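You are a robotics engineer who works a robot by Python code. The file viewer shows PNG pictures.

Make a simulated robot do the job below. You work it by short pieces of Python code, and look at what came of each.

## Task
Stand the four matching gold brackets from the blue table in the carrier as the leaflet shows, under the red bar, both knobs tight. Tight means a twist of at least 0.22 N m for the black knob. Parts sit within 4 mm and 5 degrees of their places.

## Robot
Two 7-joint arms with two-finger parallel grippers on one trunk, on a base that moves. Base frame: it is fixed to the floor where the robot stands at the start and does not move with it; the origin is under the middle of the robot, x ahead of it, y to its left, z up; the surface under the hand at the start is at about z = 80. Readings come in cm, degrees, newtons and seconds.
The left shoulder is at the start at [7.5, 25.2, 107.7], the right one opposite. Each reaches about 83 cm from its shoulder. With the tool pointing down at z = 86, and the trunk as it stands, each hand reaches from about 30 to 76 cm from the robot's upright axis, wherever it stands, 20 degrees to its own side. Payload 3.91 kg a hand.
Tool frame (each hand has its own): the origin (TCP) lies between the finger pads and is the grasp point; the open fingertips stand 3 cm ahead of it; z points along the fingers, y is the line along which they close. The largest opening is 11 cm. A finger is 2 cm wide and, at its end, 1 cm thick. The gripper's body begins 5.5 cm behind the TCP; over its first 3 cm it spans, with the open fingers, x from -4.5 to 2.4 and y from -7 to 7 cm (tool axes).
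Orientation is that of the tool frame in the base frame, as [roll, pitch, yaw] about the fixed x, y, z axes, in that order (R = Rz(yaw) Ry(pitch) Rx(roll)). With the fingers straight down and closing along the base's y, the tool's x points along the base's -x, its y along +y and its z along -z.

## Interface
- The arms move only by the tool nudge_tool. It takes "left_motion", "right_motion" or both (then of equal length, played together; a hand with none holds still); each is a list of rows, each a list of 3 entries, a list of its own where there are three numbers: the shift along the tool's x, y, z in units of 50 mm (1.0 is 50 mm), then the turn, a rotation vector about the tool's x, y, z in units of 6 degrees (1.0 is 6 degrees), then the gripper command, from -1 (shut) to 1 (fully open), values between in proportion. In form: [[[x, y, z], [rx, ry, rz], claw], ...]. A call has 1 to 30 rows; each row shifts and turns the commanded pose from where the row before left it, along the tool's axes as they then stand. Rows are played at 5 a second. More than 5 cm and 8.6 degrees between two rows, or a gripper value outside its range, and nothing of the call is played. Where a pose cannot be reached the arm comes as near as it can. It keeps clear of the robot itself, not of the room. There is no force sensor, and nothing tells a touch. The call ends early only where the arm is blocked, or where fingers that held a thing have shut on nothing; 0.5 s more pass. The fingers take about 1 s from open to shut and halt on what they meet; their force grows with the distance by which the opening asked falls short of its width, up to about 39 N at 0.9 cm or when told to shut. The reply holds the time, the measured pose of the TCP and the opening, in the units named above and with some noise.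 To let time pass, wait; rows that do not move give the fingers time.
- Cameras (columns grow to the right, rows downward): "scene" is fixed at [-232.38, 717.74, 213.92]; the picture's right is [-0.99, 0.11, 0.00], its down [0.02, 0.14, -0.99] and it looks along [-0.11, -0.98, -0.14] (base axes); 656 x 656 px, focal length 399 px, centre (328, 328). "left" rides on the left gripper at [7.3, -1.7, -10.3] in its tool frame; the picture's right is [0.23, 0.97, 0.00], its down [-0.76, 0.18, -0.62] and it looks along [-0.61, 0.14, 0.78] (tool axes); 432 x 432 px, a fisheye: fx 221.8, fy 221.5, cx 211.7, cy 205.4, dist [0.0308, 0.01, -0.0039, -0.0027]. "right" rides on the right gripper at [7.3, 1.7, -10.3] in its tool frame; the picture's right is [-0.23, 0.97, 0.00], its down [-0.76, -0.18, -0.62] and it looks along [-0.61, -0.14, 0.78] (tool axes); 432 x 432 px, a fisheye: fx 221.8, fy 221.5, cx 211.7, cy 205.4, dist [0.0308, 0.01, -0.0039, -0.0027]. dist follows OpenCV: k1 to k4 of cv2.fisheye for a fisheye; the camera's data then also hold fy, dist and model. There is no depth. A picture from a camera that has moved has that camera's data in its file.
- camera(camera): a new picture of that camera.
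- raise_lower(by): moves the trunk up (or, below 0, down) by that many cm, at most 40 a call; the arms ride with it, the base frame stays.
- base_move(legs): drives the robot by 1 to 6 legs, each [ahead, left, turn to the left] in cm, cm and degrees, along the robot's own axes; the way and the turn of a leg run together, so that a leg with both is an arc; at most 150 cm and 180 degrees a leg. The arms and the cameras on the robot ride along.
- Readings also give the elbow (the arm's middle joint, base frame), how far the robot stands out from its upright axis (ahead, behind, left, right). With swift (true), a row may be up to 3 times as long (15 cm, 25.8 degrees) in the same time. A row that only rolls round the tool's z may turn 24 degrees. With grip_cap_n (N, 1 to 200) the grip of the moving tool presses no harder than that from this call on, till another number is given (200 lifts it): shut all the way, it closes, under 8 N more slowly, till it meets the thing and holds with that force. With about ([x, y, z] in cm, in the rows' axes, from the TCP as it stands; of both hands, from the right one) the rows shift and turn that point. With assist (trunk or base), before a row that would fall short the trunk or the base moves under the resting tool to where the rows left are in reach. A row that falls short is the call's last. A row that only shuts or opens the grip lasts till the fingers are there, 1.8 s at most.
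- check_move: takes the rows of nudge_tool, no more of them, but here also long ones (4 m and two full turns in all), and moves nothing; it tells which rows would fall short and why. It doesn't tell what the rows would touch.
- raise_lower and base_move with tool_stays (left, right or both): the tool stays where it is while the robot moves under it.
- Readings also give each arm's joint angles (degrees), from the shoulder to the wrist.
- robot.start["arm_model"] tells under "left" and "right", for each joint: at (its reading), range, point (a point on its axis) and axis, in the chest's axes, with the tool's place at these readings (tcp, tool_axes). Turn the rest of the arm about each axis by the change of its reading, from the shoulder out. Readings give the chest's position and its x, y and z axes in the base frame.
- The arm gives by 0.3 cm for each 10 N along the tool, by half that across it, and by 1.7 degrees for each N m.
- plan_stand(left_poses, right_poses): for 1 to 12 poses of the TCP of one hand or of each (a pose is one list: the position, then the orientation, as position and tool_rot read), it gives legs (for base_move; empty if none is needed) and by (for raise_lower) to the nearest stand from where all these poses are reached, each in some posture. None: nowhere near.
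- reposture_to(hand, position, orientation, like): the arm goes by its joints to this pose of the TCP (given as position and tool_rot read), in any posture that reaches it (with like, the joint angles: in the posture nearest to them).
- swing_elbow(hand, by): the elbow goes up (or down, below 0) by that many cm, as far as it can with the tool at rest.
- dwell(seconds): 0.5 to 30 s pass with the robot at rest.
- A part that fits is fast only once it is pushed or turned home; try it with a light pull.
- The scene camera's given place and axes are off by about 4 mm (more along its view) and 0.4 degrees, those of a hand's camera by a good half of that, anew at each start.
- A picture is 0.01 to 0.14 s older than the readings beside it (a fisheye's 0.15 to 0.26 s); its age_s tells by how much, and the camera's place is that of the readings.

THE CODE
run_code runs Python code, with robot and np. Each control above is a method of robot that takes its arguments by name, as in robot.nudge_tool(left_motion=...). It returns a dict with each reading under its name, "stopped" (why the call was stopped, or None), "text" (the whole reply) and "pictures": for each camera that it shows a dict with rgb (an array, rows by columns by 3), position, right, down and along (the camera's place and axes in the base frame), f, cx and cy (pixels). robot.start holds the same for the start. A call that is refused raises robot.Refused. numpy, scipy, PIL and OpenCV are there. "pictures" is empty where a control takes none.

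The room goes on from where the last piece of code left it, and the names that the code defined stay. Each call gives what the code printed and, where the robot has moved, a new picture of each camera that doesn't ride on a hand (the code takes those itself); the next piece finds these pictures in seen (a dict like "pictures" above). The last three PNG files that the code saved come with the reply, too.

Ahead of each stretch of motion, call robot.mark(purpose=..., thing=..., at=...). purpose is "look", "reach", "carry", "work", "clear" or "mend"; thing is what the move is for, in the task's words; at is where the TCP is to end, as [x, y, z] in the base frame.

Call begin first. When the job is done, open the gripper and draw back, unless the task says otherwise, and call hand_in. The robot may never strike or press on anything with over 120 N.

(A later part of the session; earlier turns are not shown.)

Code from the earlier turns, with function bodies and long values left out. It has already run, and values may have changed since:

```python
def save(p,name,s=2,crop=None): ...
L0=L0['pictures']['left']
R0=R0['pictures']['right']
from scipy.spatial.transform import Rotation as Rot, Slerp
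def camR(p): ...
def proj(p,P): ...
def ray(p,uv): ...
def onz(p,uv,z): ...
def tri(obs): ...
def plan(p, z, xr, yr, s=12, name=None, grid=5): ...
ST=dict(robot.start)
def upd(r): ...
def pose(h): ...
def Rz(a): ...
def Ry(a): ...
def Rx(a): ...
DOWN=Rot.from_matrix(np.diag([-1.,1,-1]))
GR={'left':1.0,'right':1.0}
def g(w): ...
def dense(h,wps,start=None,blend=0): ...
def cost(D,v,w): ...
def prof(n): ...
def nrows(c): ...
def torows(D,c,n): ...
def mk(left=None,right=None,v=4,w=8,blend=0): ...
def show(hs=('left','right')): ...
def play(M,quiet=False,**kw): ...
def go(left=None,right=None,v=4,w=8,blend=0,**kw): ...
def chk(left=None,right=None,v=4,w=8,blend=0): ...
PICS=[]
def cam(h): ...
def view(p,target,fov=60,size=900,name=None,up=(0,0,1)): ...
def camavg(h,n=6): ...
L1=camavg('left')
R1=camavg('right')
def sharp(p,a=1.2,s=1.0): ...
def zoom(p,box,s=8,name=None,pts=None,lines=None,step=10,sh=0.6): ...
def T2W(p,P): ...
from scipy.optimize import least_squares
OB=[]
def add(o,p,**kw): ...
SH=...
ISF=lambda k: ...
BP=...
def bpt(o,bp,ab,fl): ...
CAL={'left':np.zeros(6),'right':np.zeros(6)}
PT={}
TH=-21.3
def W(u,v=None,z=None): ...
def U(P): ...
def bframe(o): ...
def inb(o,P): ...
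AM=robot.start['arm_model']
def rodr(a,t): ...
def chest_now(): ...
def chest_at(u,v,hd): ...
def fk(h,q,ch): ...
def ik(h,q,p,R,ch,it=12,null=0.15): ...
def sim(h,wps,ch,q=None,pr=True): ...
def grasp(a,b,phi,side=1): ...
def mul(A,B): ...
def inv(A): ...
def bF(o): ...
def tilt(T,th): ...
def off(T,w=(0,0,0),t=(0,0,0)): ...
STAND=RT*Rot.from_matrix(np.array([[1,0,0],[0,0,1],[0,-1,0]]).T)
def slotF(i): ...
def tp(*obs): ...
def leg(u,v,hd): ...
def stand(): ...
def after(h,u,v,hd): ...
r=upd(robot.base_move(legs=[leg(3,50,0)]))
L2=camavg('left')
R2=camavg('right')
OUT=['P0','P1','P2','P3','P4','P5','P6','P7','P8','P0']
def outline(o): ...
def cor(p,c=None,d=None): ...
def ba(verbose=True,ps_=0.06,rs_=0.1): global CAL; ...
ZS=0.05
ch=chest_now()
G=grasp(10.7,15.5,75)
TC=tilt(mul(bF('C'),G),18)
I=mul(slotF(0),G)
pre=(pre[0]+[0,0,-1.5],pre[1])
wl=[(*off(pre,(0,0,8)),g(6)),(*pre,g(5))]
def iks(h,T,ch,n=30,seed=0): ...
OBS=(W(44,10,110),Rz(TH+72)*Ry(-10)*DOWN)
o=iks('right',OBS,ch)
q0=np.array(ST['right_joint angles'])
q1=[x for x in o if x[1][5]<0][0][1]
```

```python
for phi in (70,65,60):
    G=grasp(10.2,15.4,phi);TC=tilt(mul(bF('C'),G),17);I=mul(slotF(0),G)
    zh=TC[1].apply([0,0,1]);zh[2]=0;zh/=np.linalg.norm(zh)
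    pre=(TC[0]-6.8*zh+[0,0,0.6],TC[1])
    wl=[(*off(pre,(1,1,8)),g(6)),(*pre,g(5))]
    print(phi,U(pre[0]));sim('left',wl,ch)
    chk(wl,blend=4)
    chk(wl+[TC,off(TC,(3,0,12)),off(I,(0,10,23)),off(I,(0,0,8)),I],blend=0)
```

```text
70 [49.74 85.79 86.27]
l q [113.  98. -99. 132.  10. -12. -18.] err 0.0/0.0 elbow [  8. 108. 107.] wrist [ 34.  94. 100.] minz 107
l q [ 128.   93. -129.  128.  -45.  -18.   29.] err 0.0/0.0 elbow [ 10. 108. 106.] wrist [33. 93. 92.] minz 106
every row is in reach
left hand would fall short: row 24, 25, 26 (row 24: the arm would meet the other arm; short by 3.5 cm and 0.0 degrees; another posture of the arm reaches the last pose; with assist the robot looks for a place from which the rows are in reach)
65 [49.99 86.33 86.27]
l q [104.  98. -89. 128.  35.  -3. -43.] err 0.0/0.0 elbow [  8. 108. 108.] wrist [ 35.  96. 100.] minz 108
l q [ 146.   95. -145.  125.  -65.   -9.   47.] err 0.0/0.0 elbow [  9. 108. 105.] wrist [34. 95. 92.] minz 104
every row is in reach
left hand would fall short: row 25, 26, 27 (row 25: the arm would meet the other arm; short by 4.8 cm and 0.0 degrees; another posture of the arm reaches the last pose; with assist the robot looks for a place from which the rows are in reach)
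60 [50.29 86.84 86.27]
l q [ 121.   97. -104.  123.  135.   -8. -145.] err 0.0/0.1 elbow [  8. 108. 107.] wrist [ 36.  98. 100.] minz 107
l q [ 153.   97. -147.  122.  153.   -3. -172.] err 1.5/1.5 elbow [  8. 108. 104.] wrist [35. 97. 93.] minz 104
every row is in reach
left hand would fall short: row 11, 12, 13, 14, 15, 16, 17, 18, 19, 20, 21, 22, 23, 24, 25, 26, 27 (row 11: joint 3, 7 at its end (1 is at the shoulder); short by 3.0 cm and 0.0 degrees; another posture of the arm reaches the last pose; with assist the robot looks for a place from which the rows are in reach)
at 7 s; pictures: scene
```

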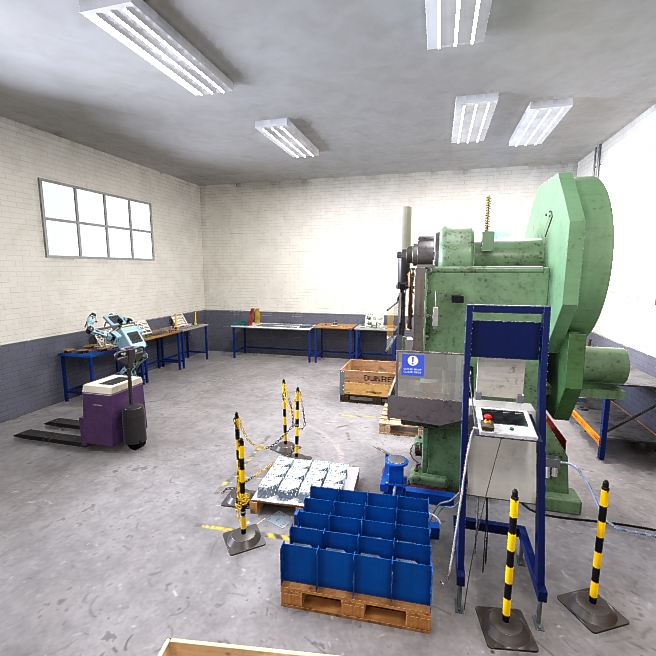

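```python
G=grasp(10.4,15.4,71);TC=tilt(mul(bF('C'),G),17)
zh=TC[1].apply([0,0,1]);zh[2]=0;zh/=np.linalg.norm(zh)
pre=(TC[0]-6.8*zh+[0,0,0.6],TC[1])
wl=[(*off(pre,(1,1,8)),g(6)),(*pre,g(5))]
robot.mark(purpose='reach',thing='first gold bracket',at=TC[0].tolist())
go(wl,blend=4)
L3=camavg('left');print(U(pose('left')[0]),U(pre[0]))
zoom(L3,(20,0,400,280),4,'l.png',lines=[outline(o) for o in 'BCDE'],pts=list(PT.values()),step=20);
```

```text
left [77.18, 61.66, 86.19] [107.0, 0.0, 46.8] w 4.89 q [125.4, 92.4, -127.5, 129.2, -43.3, -19.9, 27.6] el [49.21, 97.22, 105.76]
t 11.0 base [20.49, 45.44, -20.7] chest [25.75, 43.33, 108.65] stopped None
[49.51 85.48 86.19] [49.68 85.48 86.27]
at 11 s; pictures: scene, l.png
```

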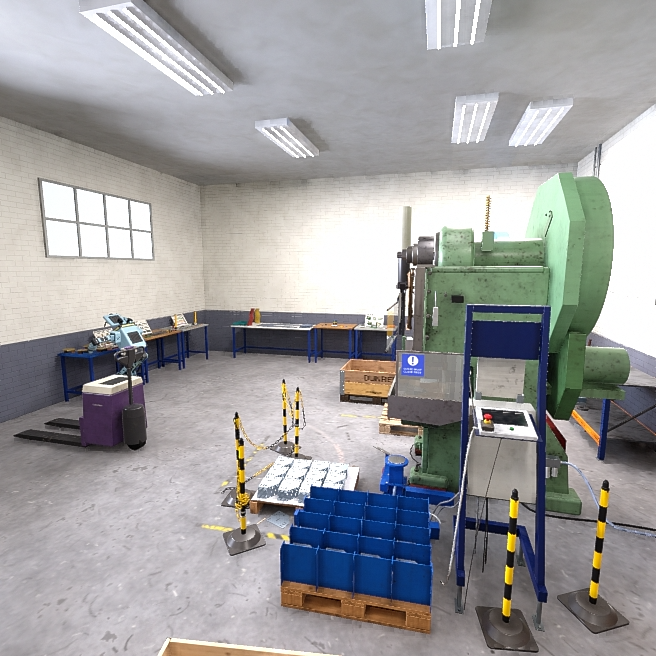

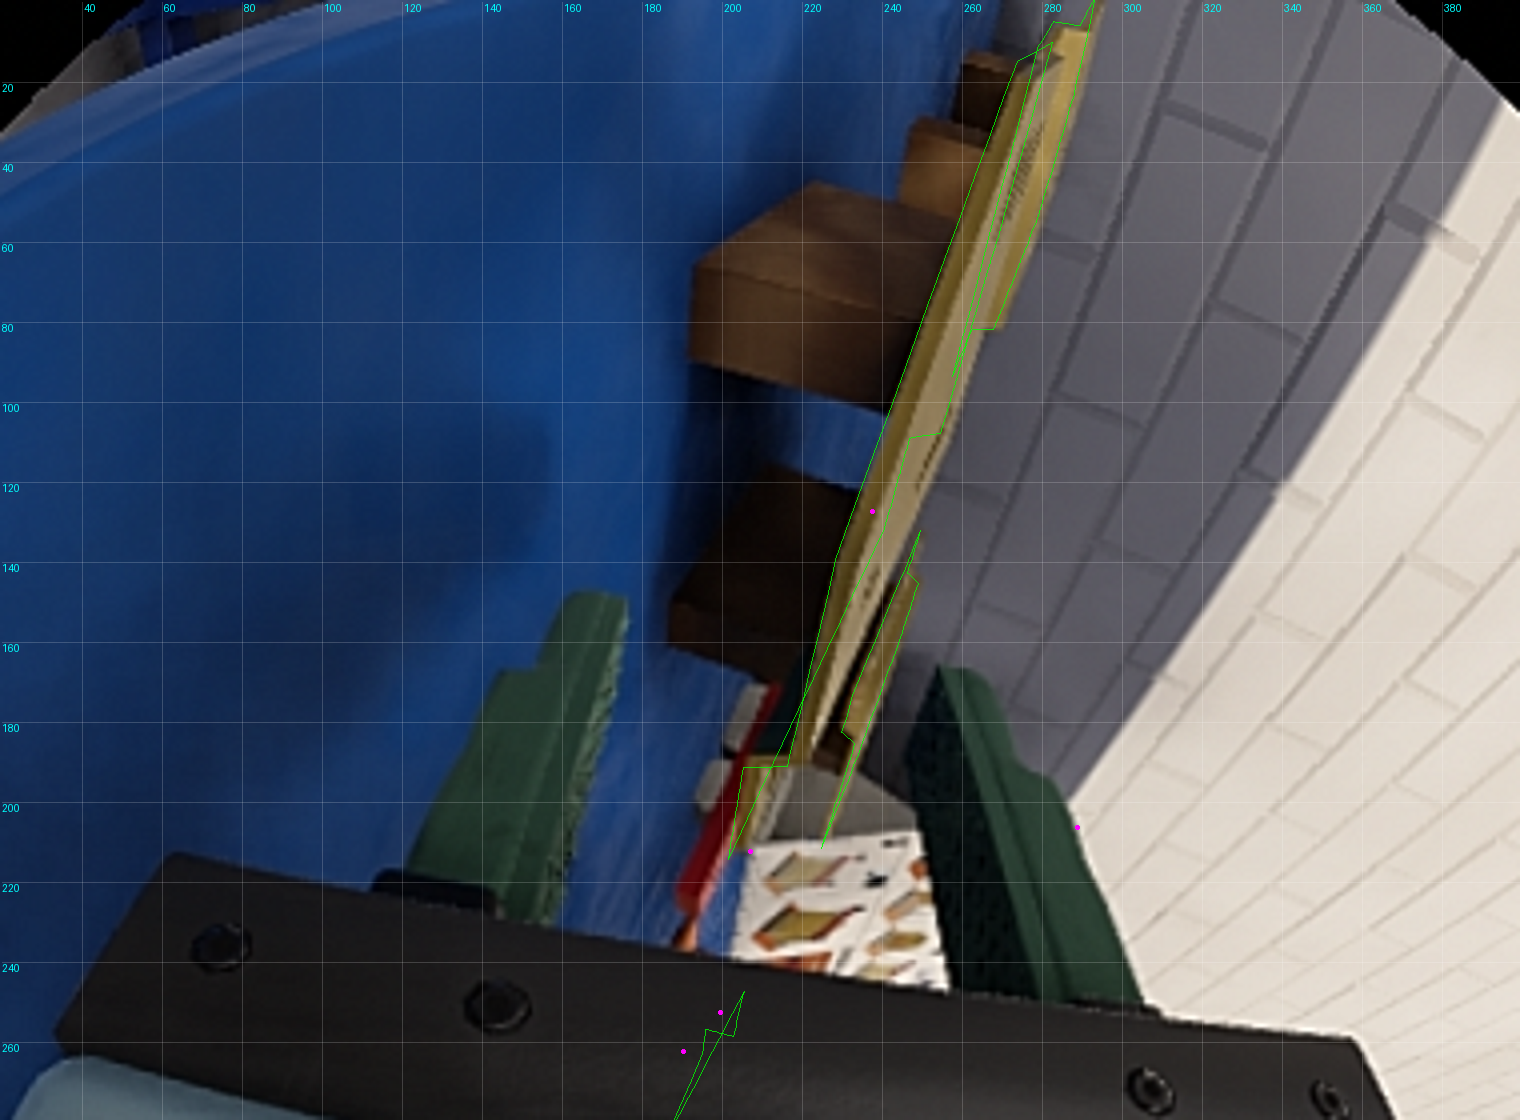

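```python
NOM={'left':(np.array([7.3,-1.7,-10.3]),None),'right':(np.array([7.3,1.7,-10.3]),None)}
def toolcam(h):
    ps=[p for p in PICS if p['hand']==h]
    pos=np.mean([p['pose'][1].inv().apply(p['position']-p['pose'][0]) for p in ps],0)
    R=Rot.concatenate([p['pose'][1].inv()*Rot.from_matrix(camR(p)) for p in ps]).mean()
    return pos,R
for h in NOM: NOM[h]=(NOM[h][0],toolcam(h)[1]);print(toolcam(h)[0],NOM[h][1].as_matrix().T)
def intool(p):
    q=dict(p);q.pop('d',None);q.pop('cor',None);q['position']=NOM[p['hand']][0];q['right'],q['down'],q['along']=NOM[p['hand']][1].as_matrix().T;return q
for p,uvs in[(L1,[(132.5,141.5),(131.5,168),(292,175.5),(282,197)]),(L3,[(254,166),(246,188),(161.5,147.5),(263.5,167),(153.7,166.5),(273.5,191),(63,212.5),(358,259.5)]),(R0,[(295.3,143.5),(296.5,168),(133.5,177),(143.5,198),(371,217),(67,262)])]:
    print([onz(intool(p),uv,3)[:2] for uv in uvs])
zoom(L3,(170,0,310,230),6,'l.png');
```

```text
[  7.29  -1.58 -10.36] [[ 0.23  0.97  0.  ]
 [-0.76  0.18 -0.62]
 [-0.61  0.14  0.78]]
[  7.26   1.81 -10.32] [[-0.23  0.97  0.  ]
 [-0.76 -0.18 -0.62]
 [-0.61 -0.14  0.78]]
[array([ 1.05, -5.6 ]), array([-1.01, -5.59]), array([0.98, 5.71]), array([-1.  ,  5.76])]
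[array([0.99, 2.73]), array([-0.88,  2.76]), array([ 0.96, -3.6 ]), array([1.09, 3.4 ]), array([-0.57, -3.99]), array([-0.64,  4.87]), array([ -6.91, -12.39]), array([-7.05, 19.22])]
[array([0.84, 5.88]), array([-1.07,  5.91]), array([ 0.82, -5.63]), array([-1.13, -5.65]), array([-7.86, 13.84]), array([ -7.51, -19.39])]
at 11 s; pictures: l.png
```

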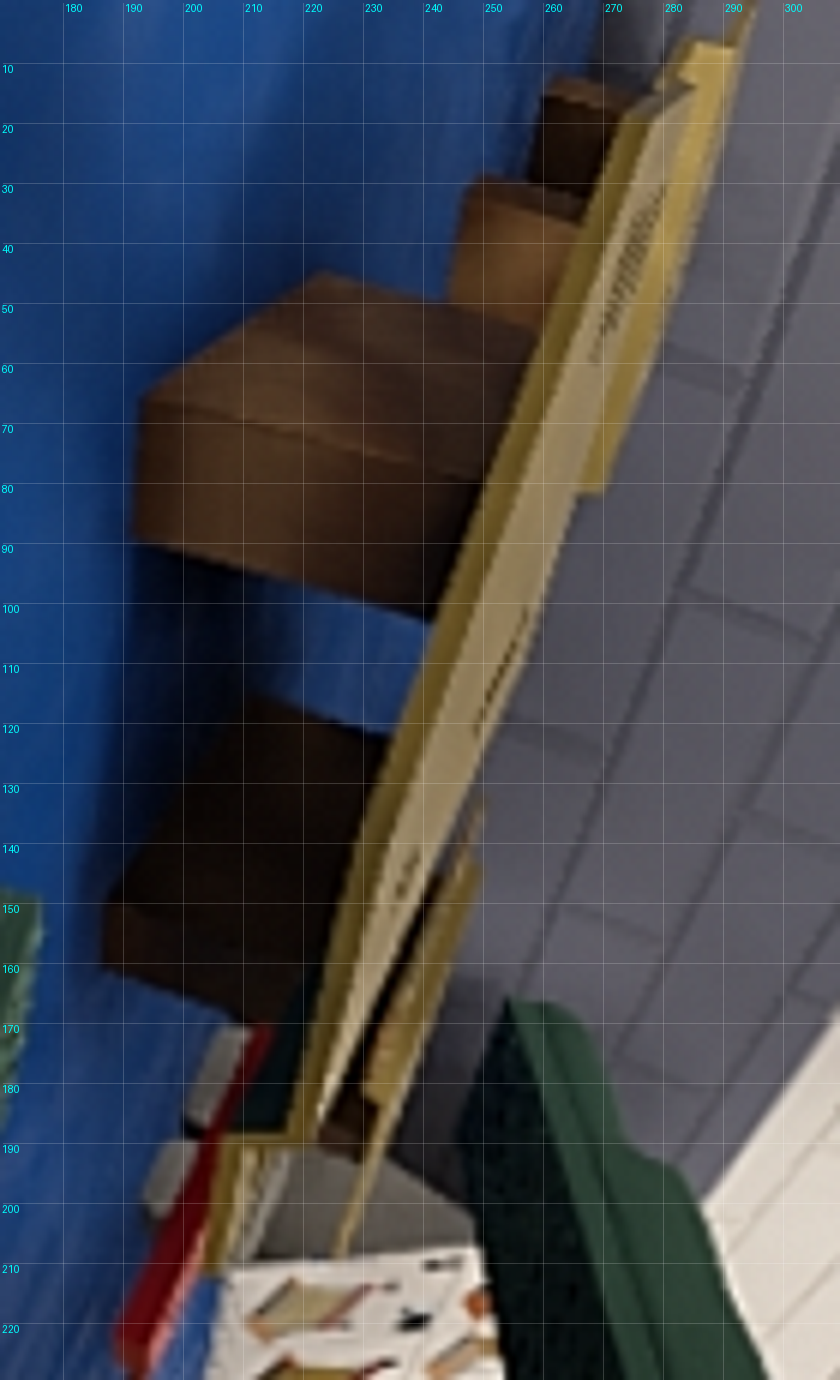

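```python
for k,uv in dict(P8=(277.5,19.5),P0=(285.7,13.7),P7=(234,140),P6=(221,190),P5=(208.5,191),P4=(205.7,212)).items():
    X=bpt('C',BP['C'],SH[k],ISF(k));d=ray(L3,uv);Y=L3['position']+d*((X-L3['position'])@d);print(k,U(X),U(Y))
for z in (80,80.5): print([inb('C',onz(L3,uv,z))[:2] for uv in[(223,44.7),(193,65.5),(191.3,89),(212,115),(186.5,151),(186.3,160.5)]])
print(U(L3['position']),U(T2W(L3,NOM['left'][0])))
print(tri([(L3,(277.5,19.5)),(L2,(266.8,62.2))]),tri([(L3,(285.7,13.7)),(L2,(247.7,86.5))]),tri([(L3,(234,140)),(L2,(254.5,17))]))
for p in PICS+[L0,R0]: print(p['hand'],p['pose'][1].inv().apply(p['position']-p['pose'][0]),np.degrees((NOM[p['hand']][1].inv()*p['pose'][1].inv()*Rot.from_matrix(camR(p))).as_rotvec()))
```

```text
P8 [63.23 93.01 85.79] [63.21 92.71 86.18]
P0 [71.9  92.55 85.79] [71.89 92.25 86.23]
P7 [54.69 85.45 85.79] [54.78 85.49 86.18]
P6 [54.38 79.19 85.79] [54.6  79.31 86.16]
P5 [54.34 78.57 84.76] [54.48 78.62 85.03]
P4 [54.12 74.23 84.76] [54.51 74.4  85.1 ]
[array([5.92, 1.29]), array([ 5.91, 10.32]), array([ 8.47, 10.28]), array([16.96,  1.26]), array([16.89, 10.5 ]), array([18.67, 10.41])]
[array([5.4 , 3.09]), array([ 5.39, 11.54]), array([ 7.79, 11.5 ]), array([15.74,  3.06]), array([15.67, 11.71]), array([17.33, 11.62])]
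[42.73 96.15 87.78] [42.63 96.12 87.58]
(array([92.41, 63.4 , 86.14]), [array([-0.9,  1. ]), array([0.4, 0.4])]) (array([100.16,  59.89,  86.19]), [array([-0.6,  0.7]), array([0.3, 0.3])]) (array([82.01, 59.59, 86.11]), [array([-1.4,  1.7]), array([0.3, 0.8])])
left [  7.29  -1.59 -10.41] [ 0.01 -0.03  0.04]
right [  7.3    1.87 -10.39] [ 0.01  0.05 -0.03]
left [  7.29  -1.59 -10.41] [ 0.01 -0.03  0.04]
right [  7.3    1.87 -10.39] [ 0.01  0.05 -0.03]
left [  7.2   -1.66 -10.32] [-0.05 -0.02 -0.01]
right [  7.2    1.69 -10.17] [-0.01 -0.1   0.05]
left [  7.37  -1.48 -10.28] [ 0.03  0.07 -0.06]
left [  7.28  -1.67 -10.47] [-0.06 -0.03 -0.1 ]
right [  7.29   1.83 -10.2 ] [ 0.13  0.01 -0.03]
at 11 s; pictures: none, as the robot has not moved
```

```python
def eul(R): return R.as_euler('xyz',degrees=True).tolist()
OBS=(W(45,10,109),Rz(TH+74)*Ry(-10)*DOWN)
robot.mark(purpose='look',thing='carrier',at=OBS[0].tolist())
try:
    upd(robot.reposture_to(hand='right',position=OBS[0].tolist(),orientation=eul(OBS[1]),like=[150,72,-88,107,113,-108,-32]));show(['right'])
except robot.Refused as e: print('refused',e)
R3=camavg('right')
TC[0][2]=86.1
robot.mark(purpose='reach',thing='first gold bracket',at=TC[0].tolist())
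go([(TC[0],TC[1],g(3.6))],v=2)
L4=camavg('left');print(U(pose('left')[0]),U(TC[0]))
zoom(L4,(20,0,400,280),3,'l.png',lines=[outline(o) for o in 'C'],step=20);zoom(R3,(60,30,400,260),4,'r.png',pts=list(PT.values()));
```

```text
right [45.7, -7.17, 108.91] [179.9, 10.1, -127.3] w 10.99 q [147.4, 75.2, -84.4, 106.3, 113.0, -109.2, -35.3] el [16.82, -13.81, 112.94]
t 17.3 base [20.49, 45.44, -20.7] chest [25.76, 43.32, 108.67] stopped None
left [82.54, 56.74, 86.09] [107.0, 0.1, 46.6] w 3.8 q [124.0, 78.2, -124.1, 120.9, -36.1, -24.4, 28.3] el [56.32, 93.18, 106.3]
t 18.7 base [20.49, 45.45, -20.7] chest [25.76, 43.33, 108.67] stopped None
[56.29 82.85 86.09] [55.99 82.95 86.1 ]
at 19 s; pictures: scene, l.png, r.png
```

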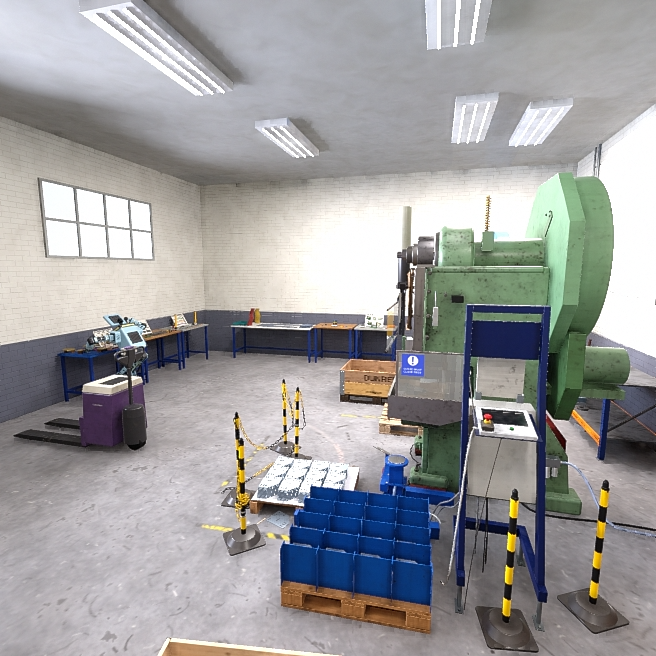

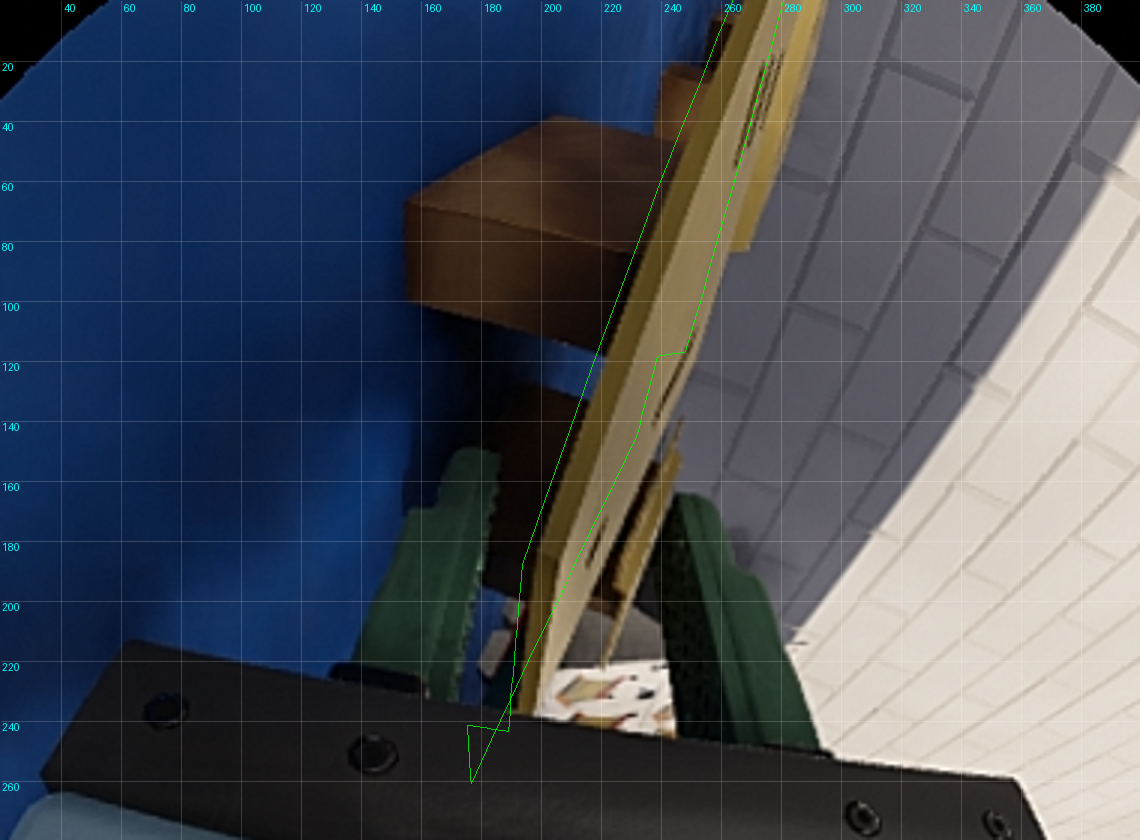

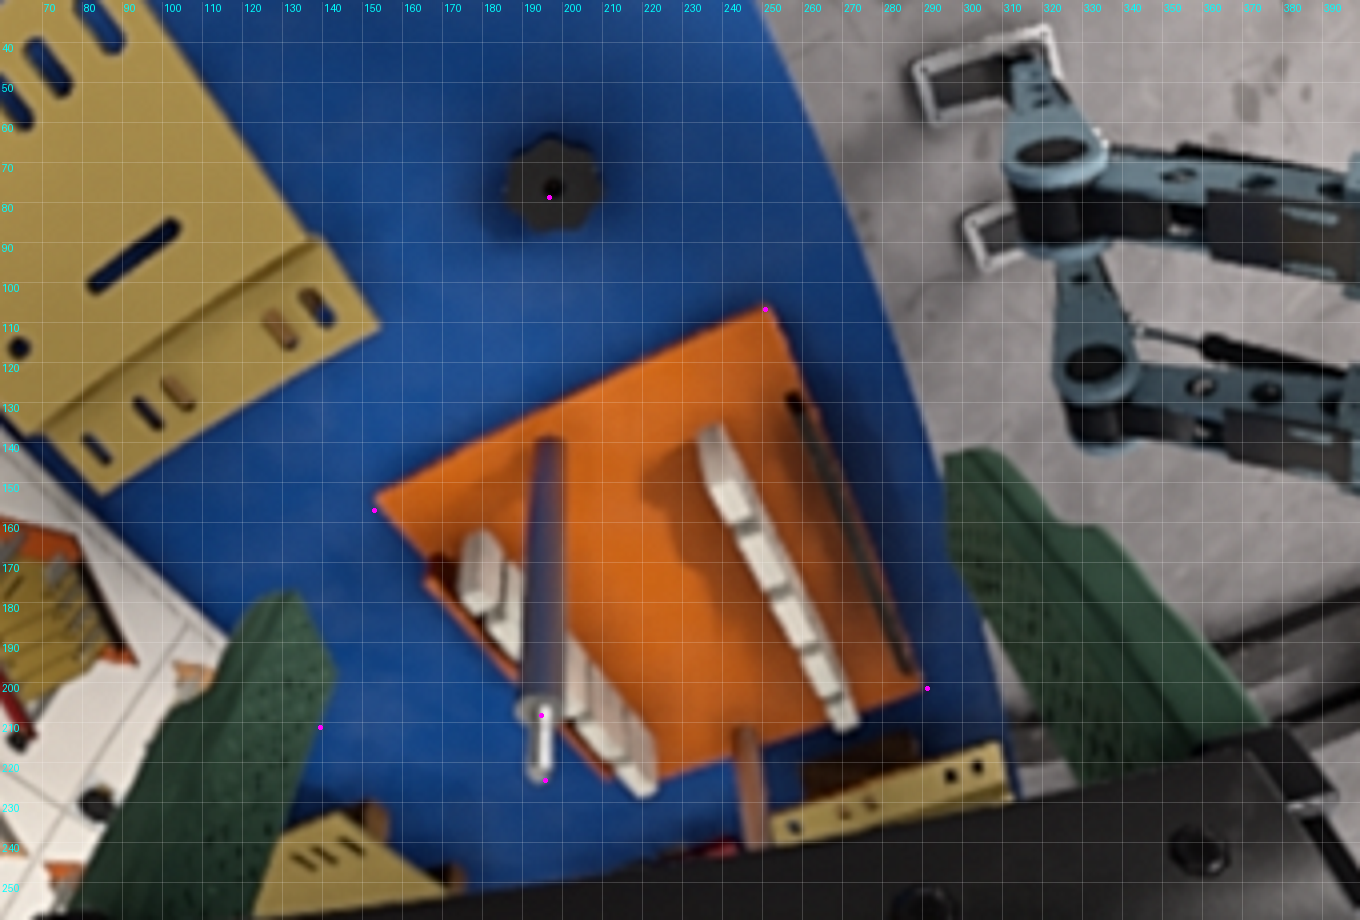

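```python
def rel(h,dw=(0,0,0),rot=None,c=None,n=1,R=None):
    # n equal rows: shift dw (table axes), turn rot (rotation vector in degrees, table axes)
    R=R if R is not None else pose(h)[1];rows=[];c=GR[h] if c is None else c
    for i in range(n):
        rv=R.inv().apply(W(rot))/n if rot is not None else np.zeros(3)
        rows.append([(R.inv().apply(W(dw))/5/n).tolist(),(rv/6).tolist(),c]);R=R*Rot.from_rotvec(np.radians(rv))
    return rows
robot.mark(purpose='carry',thing='first gold bracket',at=W(53,41.5,96.5).tolist())
rows=rel('left',(0,0,0.1),c=-1)+rel('left',(0,0,0.6),c=-1)+rel('left',(.1,0,1.2),c=-1)+rel('left',(.3,0,1.6),c=-1)+rel('left',(1,0,6),c=-1,n=3)
play({'left_motion':rows})
L5=camavg('left');zoom(L5,(20,0,400,280),3,'l.png',step=20);
```

```text
left [83.81, 56.28, 95.56] [107.7, 0.3, 46.7] w 0.41 q [145.4, 81.0, -127.9, 124.7, 9.0, -20.1, -8.3] el [54.91, 93.92, 108.88]
t 21.3 base [20.49, 45.44, -20.7] chest [25.84, 43.18, 108.59] stopped None
at 21 s; pictures: scene, l.png
```

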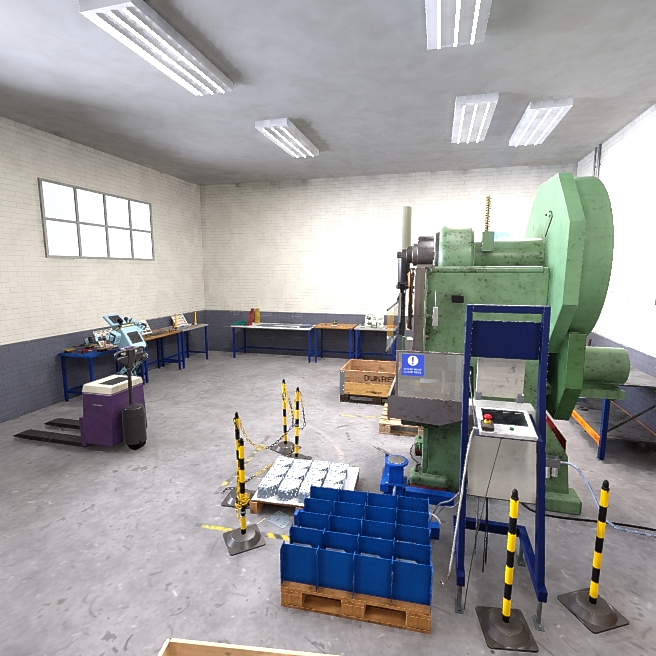

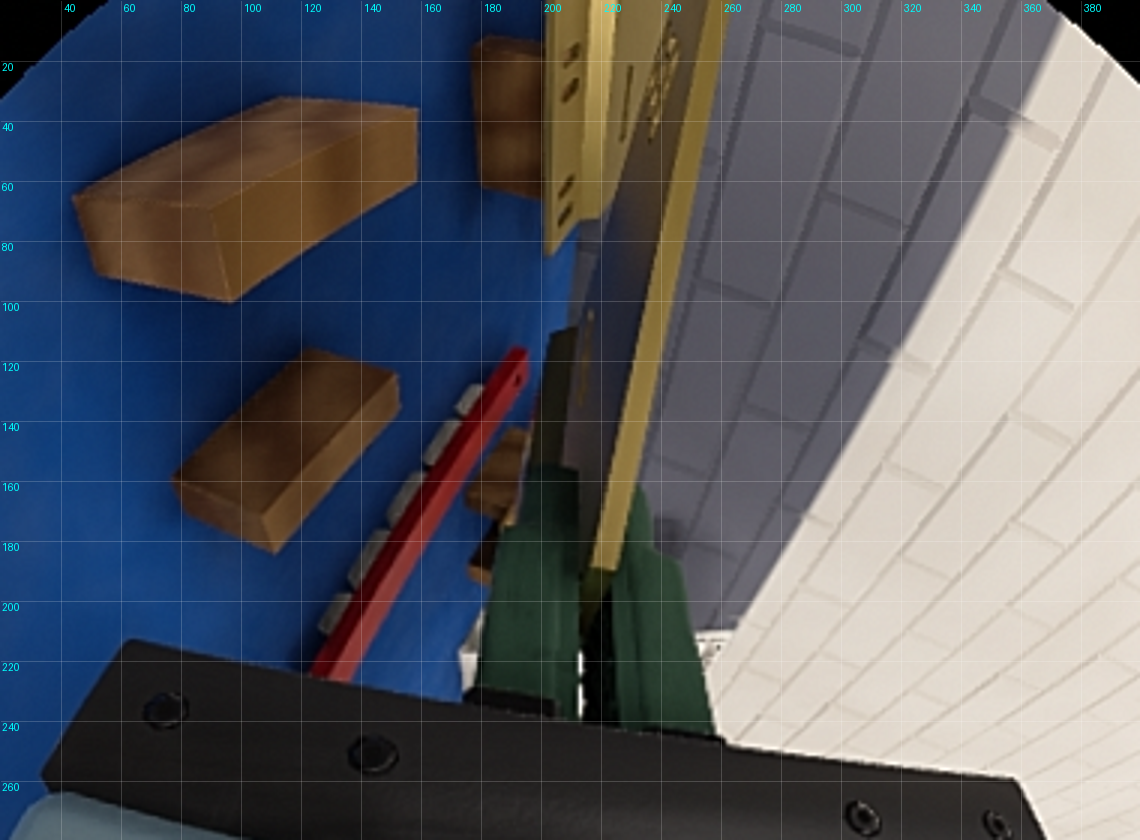

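```python
def grasp(a,b,phi,side=1):
    f=np.radians(phi);z=np.array([np.cos(f),-np.sin(f),0]);x=side*np.array([-np.sin(f),-np.cos(f),0])
    return np.array([a,b,0.2]),Rot.from_matrix(np.stack([x,np.cross(z,x),z],1))
JOG=1.1
def bout(n=0): return np.array([[*SH[k],n+JOG*ISF(k)] for k in OUT])
BS=np.array([[a,b,JOG*(a>14.5)] for a in np.linspace(0,19.2,14) for b in np.linspace(0,16.8,12) if b<=8.7+1.03*a+.5])
def app(T,P): return T[0]+T[1].apply(P)
HAND=np.array([[x,y,z] for x in(-4.5,0,2.4) for y in(-7,-3.5,0,3.5,7) for z in(-5.5,-9,-13)]+[[9.5,y,z] for y in(-4,0,4) for z in(-8.5,-13)]+[[0,0,3]]+[[x,y,-19] for x in(-5,5) for y in(-5,5)])
def clear(h,wps,G=None,blend=0,pts=None):
    P,Q,C=dense(h,wps,blend=blend);out={}
    for nm,S_ in(('load',None if G is None else app(inv(G),BS if pts is None else pts)),('hand',HAND)):
        if S_ is None: continue
        X=U(np.concatenate([app((P[i],Q[i]),S_) for i in range(0,len(P),4)]));d={}
        for k,v in(('postL',47.2),('postR',21.9)): d[k]=np.sqrt((X[:,0]-53.7)**2+(X[:,1]-v)**2+np.maximum(X[:,2]-100.3,0)**2).min()
        a=np.array([14.3,26.6])/30.2;s=np.clip((X[:,0]-77.6)*a[0]+(X[:,2]-80.3)*a[1],0,30.2)
        d['leaf']=np.sqrt((X[:,0]-77.6-s*a[0])**2+(X[:,2]-80.3-s*a[1])**2+(X[:,1]-np.clip(X[:,1],-10.7,32))**2).min()
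        d['zmin']=X[:,2].min();d['umax']=X[:,0].max();out[nm]={k:round(float(v),1) for k,v in d.items()}
    print(out)
def mid(A,B,t): return A*Rot.from_rotvec((A.inv()*B).as_rotvec()*t)
SLV=[41.5,36.85,32.2,27.55]
def slotF(i): return W(42.6,SLV[i]+.2,81.2),STAND
G=grasp(10.4,15.3,71);I=mul(slotF(0),G);print(U(I[0]))
Rn=pose('left')[1]
wl=[(W(57,74,108),mid(Rn,I[1],.45)),(W(53,55,118.5),mid(Rn,I[1],.9)),off(I,(0,0,23)),off(I,(0,0,7))]
wr=[(W(46,10,109),Rz(TH+74)*Ry(-27)*DOWN)]
clear('left',wl,G,4);clear('right',wr);sim('left',wl,chest_now());chk(wl,wr,blend=4)
```

```text
[53.  41.5 96.5]
{'load': {'postL': 3.6, 'postR': 19.1, 'leaf': 19.8, 'zmin': 88.5, 'umax': 73.0}, 'hand': {'postL': 5.7, 'postR': 15.5, 'leaf': 32.0, 'zmin': 90.6, 'umax': 60.3}}
{'hand': {'postL': 37.1, 'postR': 14.2, 'leaf': 38.4, 'zmin': 106.0, 'umax': 53.1}}
l q [146.  57. -95. 126.  61. -76.  17.] err 0.0/0.0 elbow [ 28. 101. 116.] wrist [ 42.  74. 120.] minz 109
l q [ 153.   17.  -81.   90.   96. -103.   63.] err 0.0/0.0 elbow [ 37.  82. 125.] wrist [ 45.  54. 136.] minz 116
l q [ 156.   -6.  -82.   62.  100. -103.   70.] err 0.0/0.0 elbow [ 37.  68. 126.] wrist [ 47.  42. 137.] minz 125
l q [142.  -1. -90.  84.  92. -90.  84.] err 0.0/0.0 elbow [ 41.  72. 119.] wrist [ 47.  42. 121.] minz 119
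every row is in reach
at 21 s; pictures: scene
```

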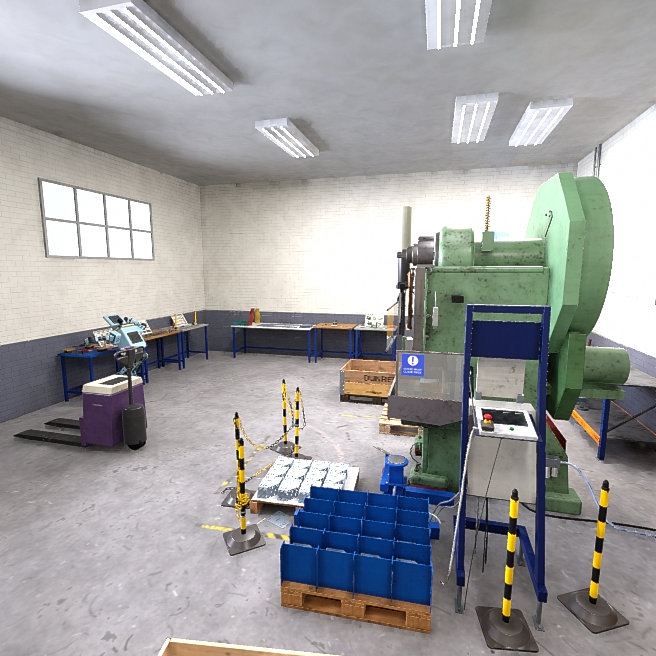

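```python
wl=[(W(57,74,108.5),mid(Rn,I[1],.45)),(W(53,55,119.5),mid(Rn,I[1],.9)),off(I,(0,0,23)),off(I,(0,0,7))]
go(wl,wr,blend=4,v=3.5,w=7)
L6=camavg('left');R4=camavg('right')
Bw=mul(pose('left'),inv(G));print(U(Bw[0]),np.degrees((STAND.inv()*Bw[1]).as_rotvec()))
zoom(L6,(80,0,320,200),6,'l.png',lines=[app(Bw,bout(.4))]);zoom(R4,(130,40,330,240),6,'r.png',lines=[app(Bw,bout(.4))]);
```

```text
left [64.4, 19.36, 103.34] [179.8, 20.1, 158.5] w 0.41 q [144.7, -1.1, -93.5, 84.4, 93.6, -86.8, 84.5] el [63.41, 51.82, 120.44]
right [46.47, -7.57, 109.07] [-180.0, 26.7, -127.4] w 10.99 q [144.2, 80.6, -83.2, 103.5, 121.0, -98.1, -41.2] el [14.02, -13.78, 110.94]
t 27.1 base [20.49, 45.44, -20.7] chest [25.73, 43.43, 108.68] stopped None
[42.86 41.7  87.84] [ 0.19 -0.13  1.1 ]
at 27 s; pictures: scene, l.png, r.png
```

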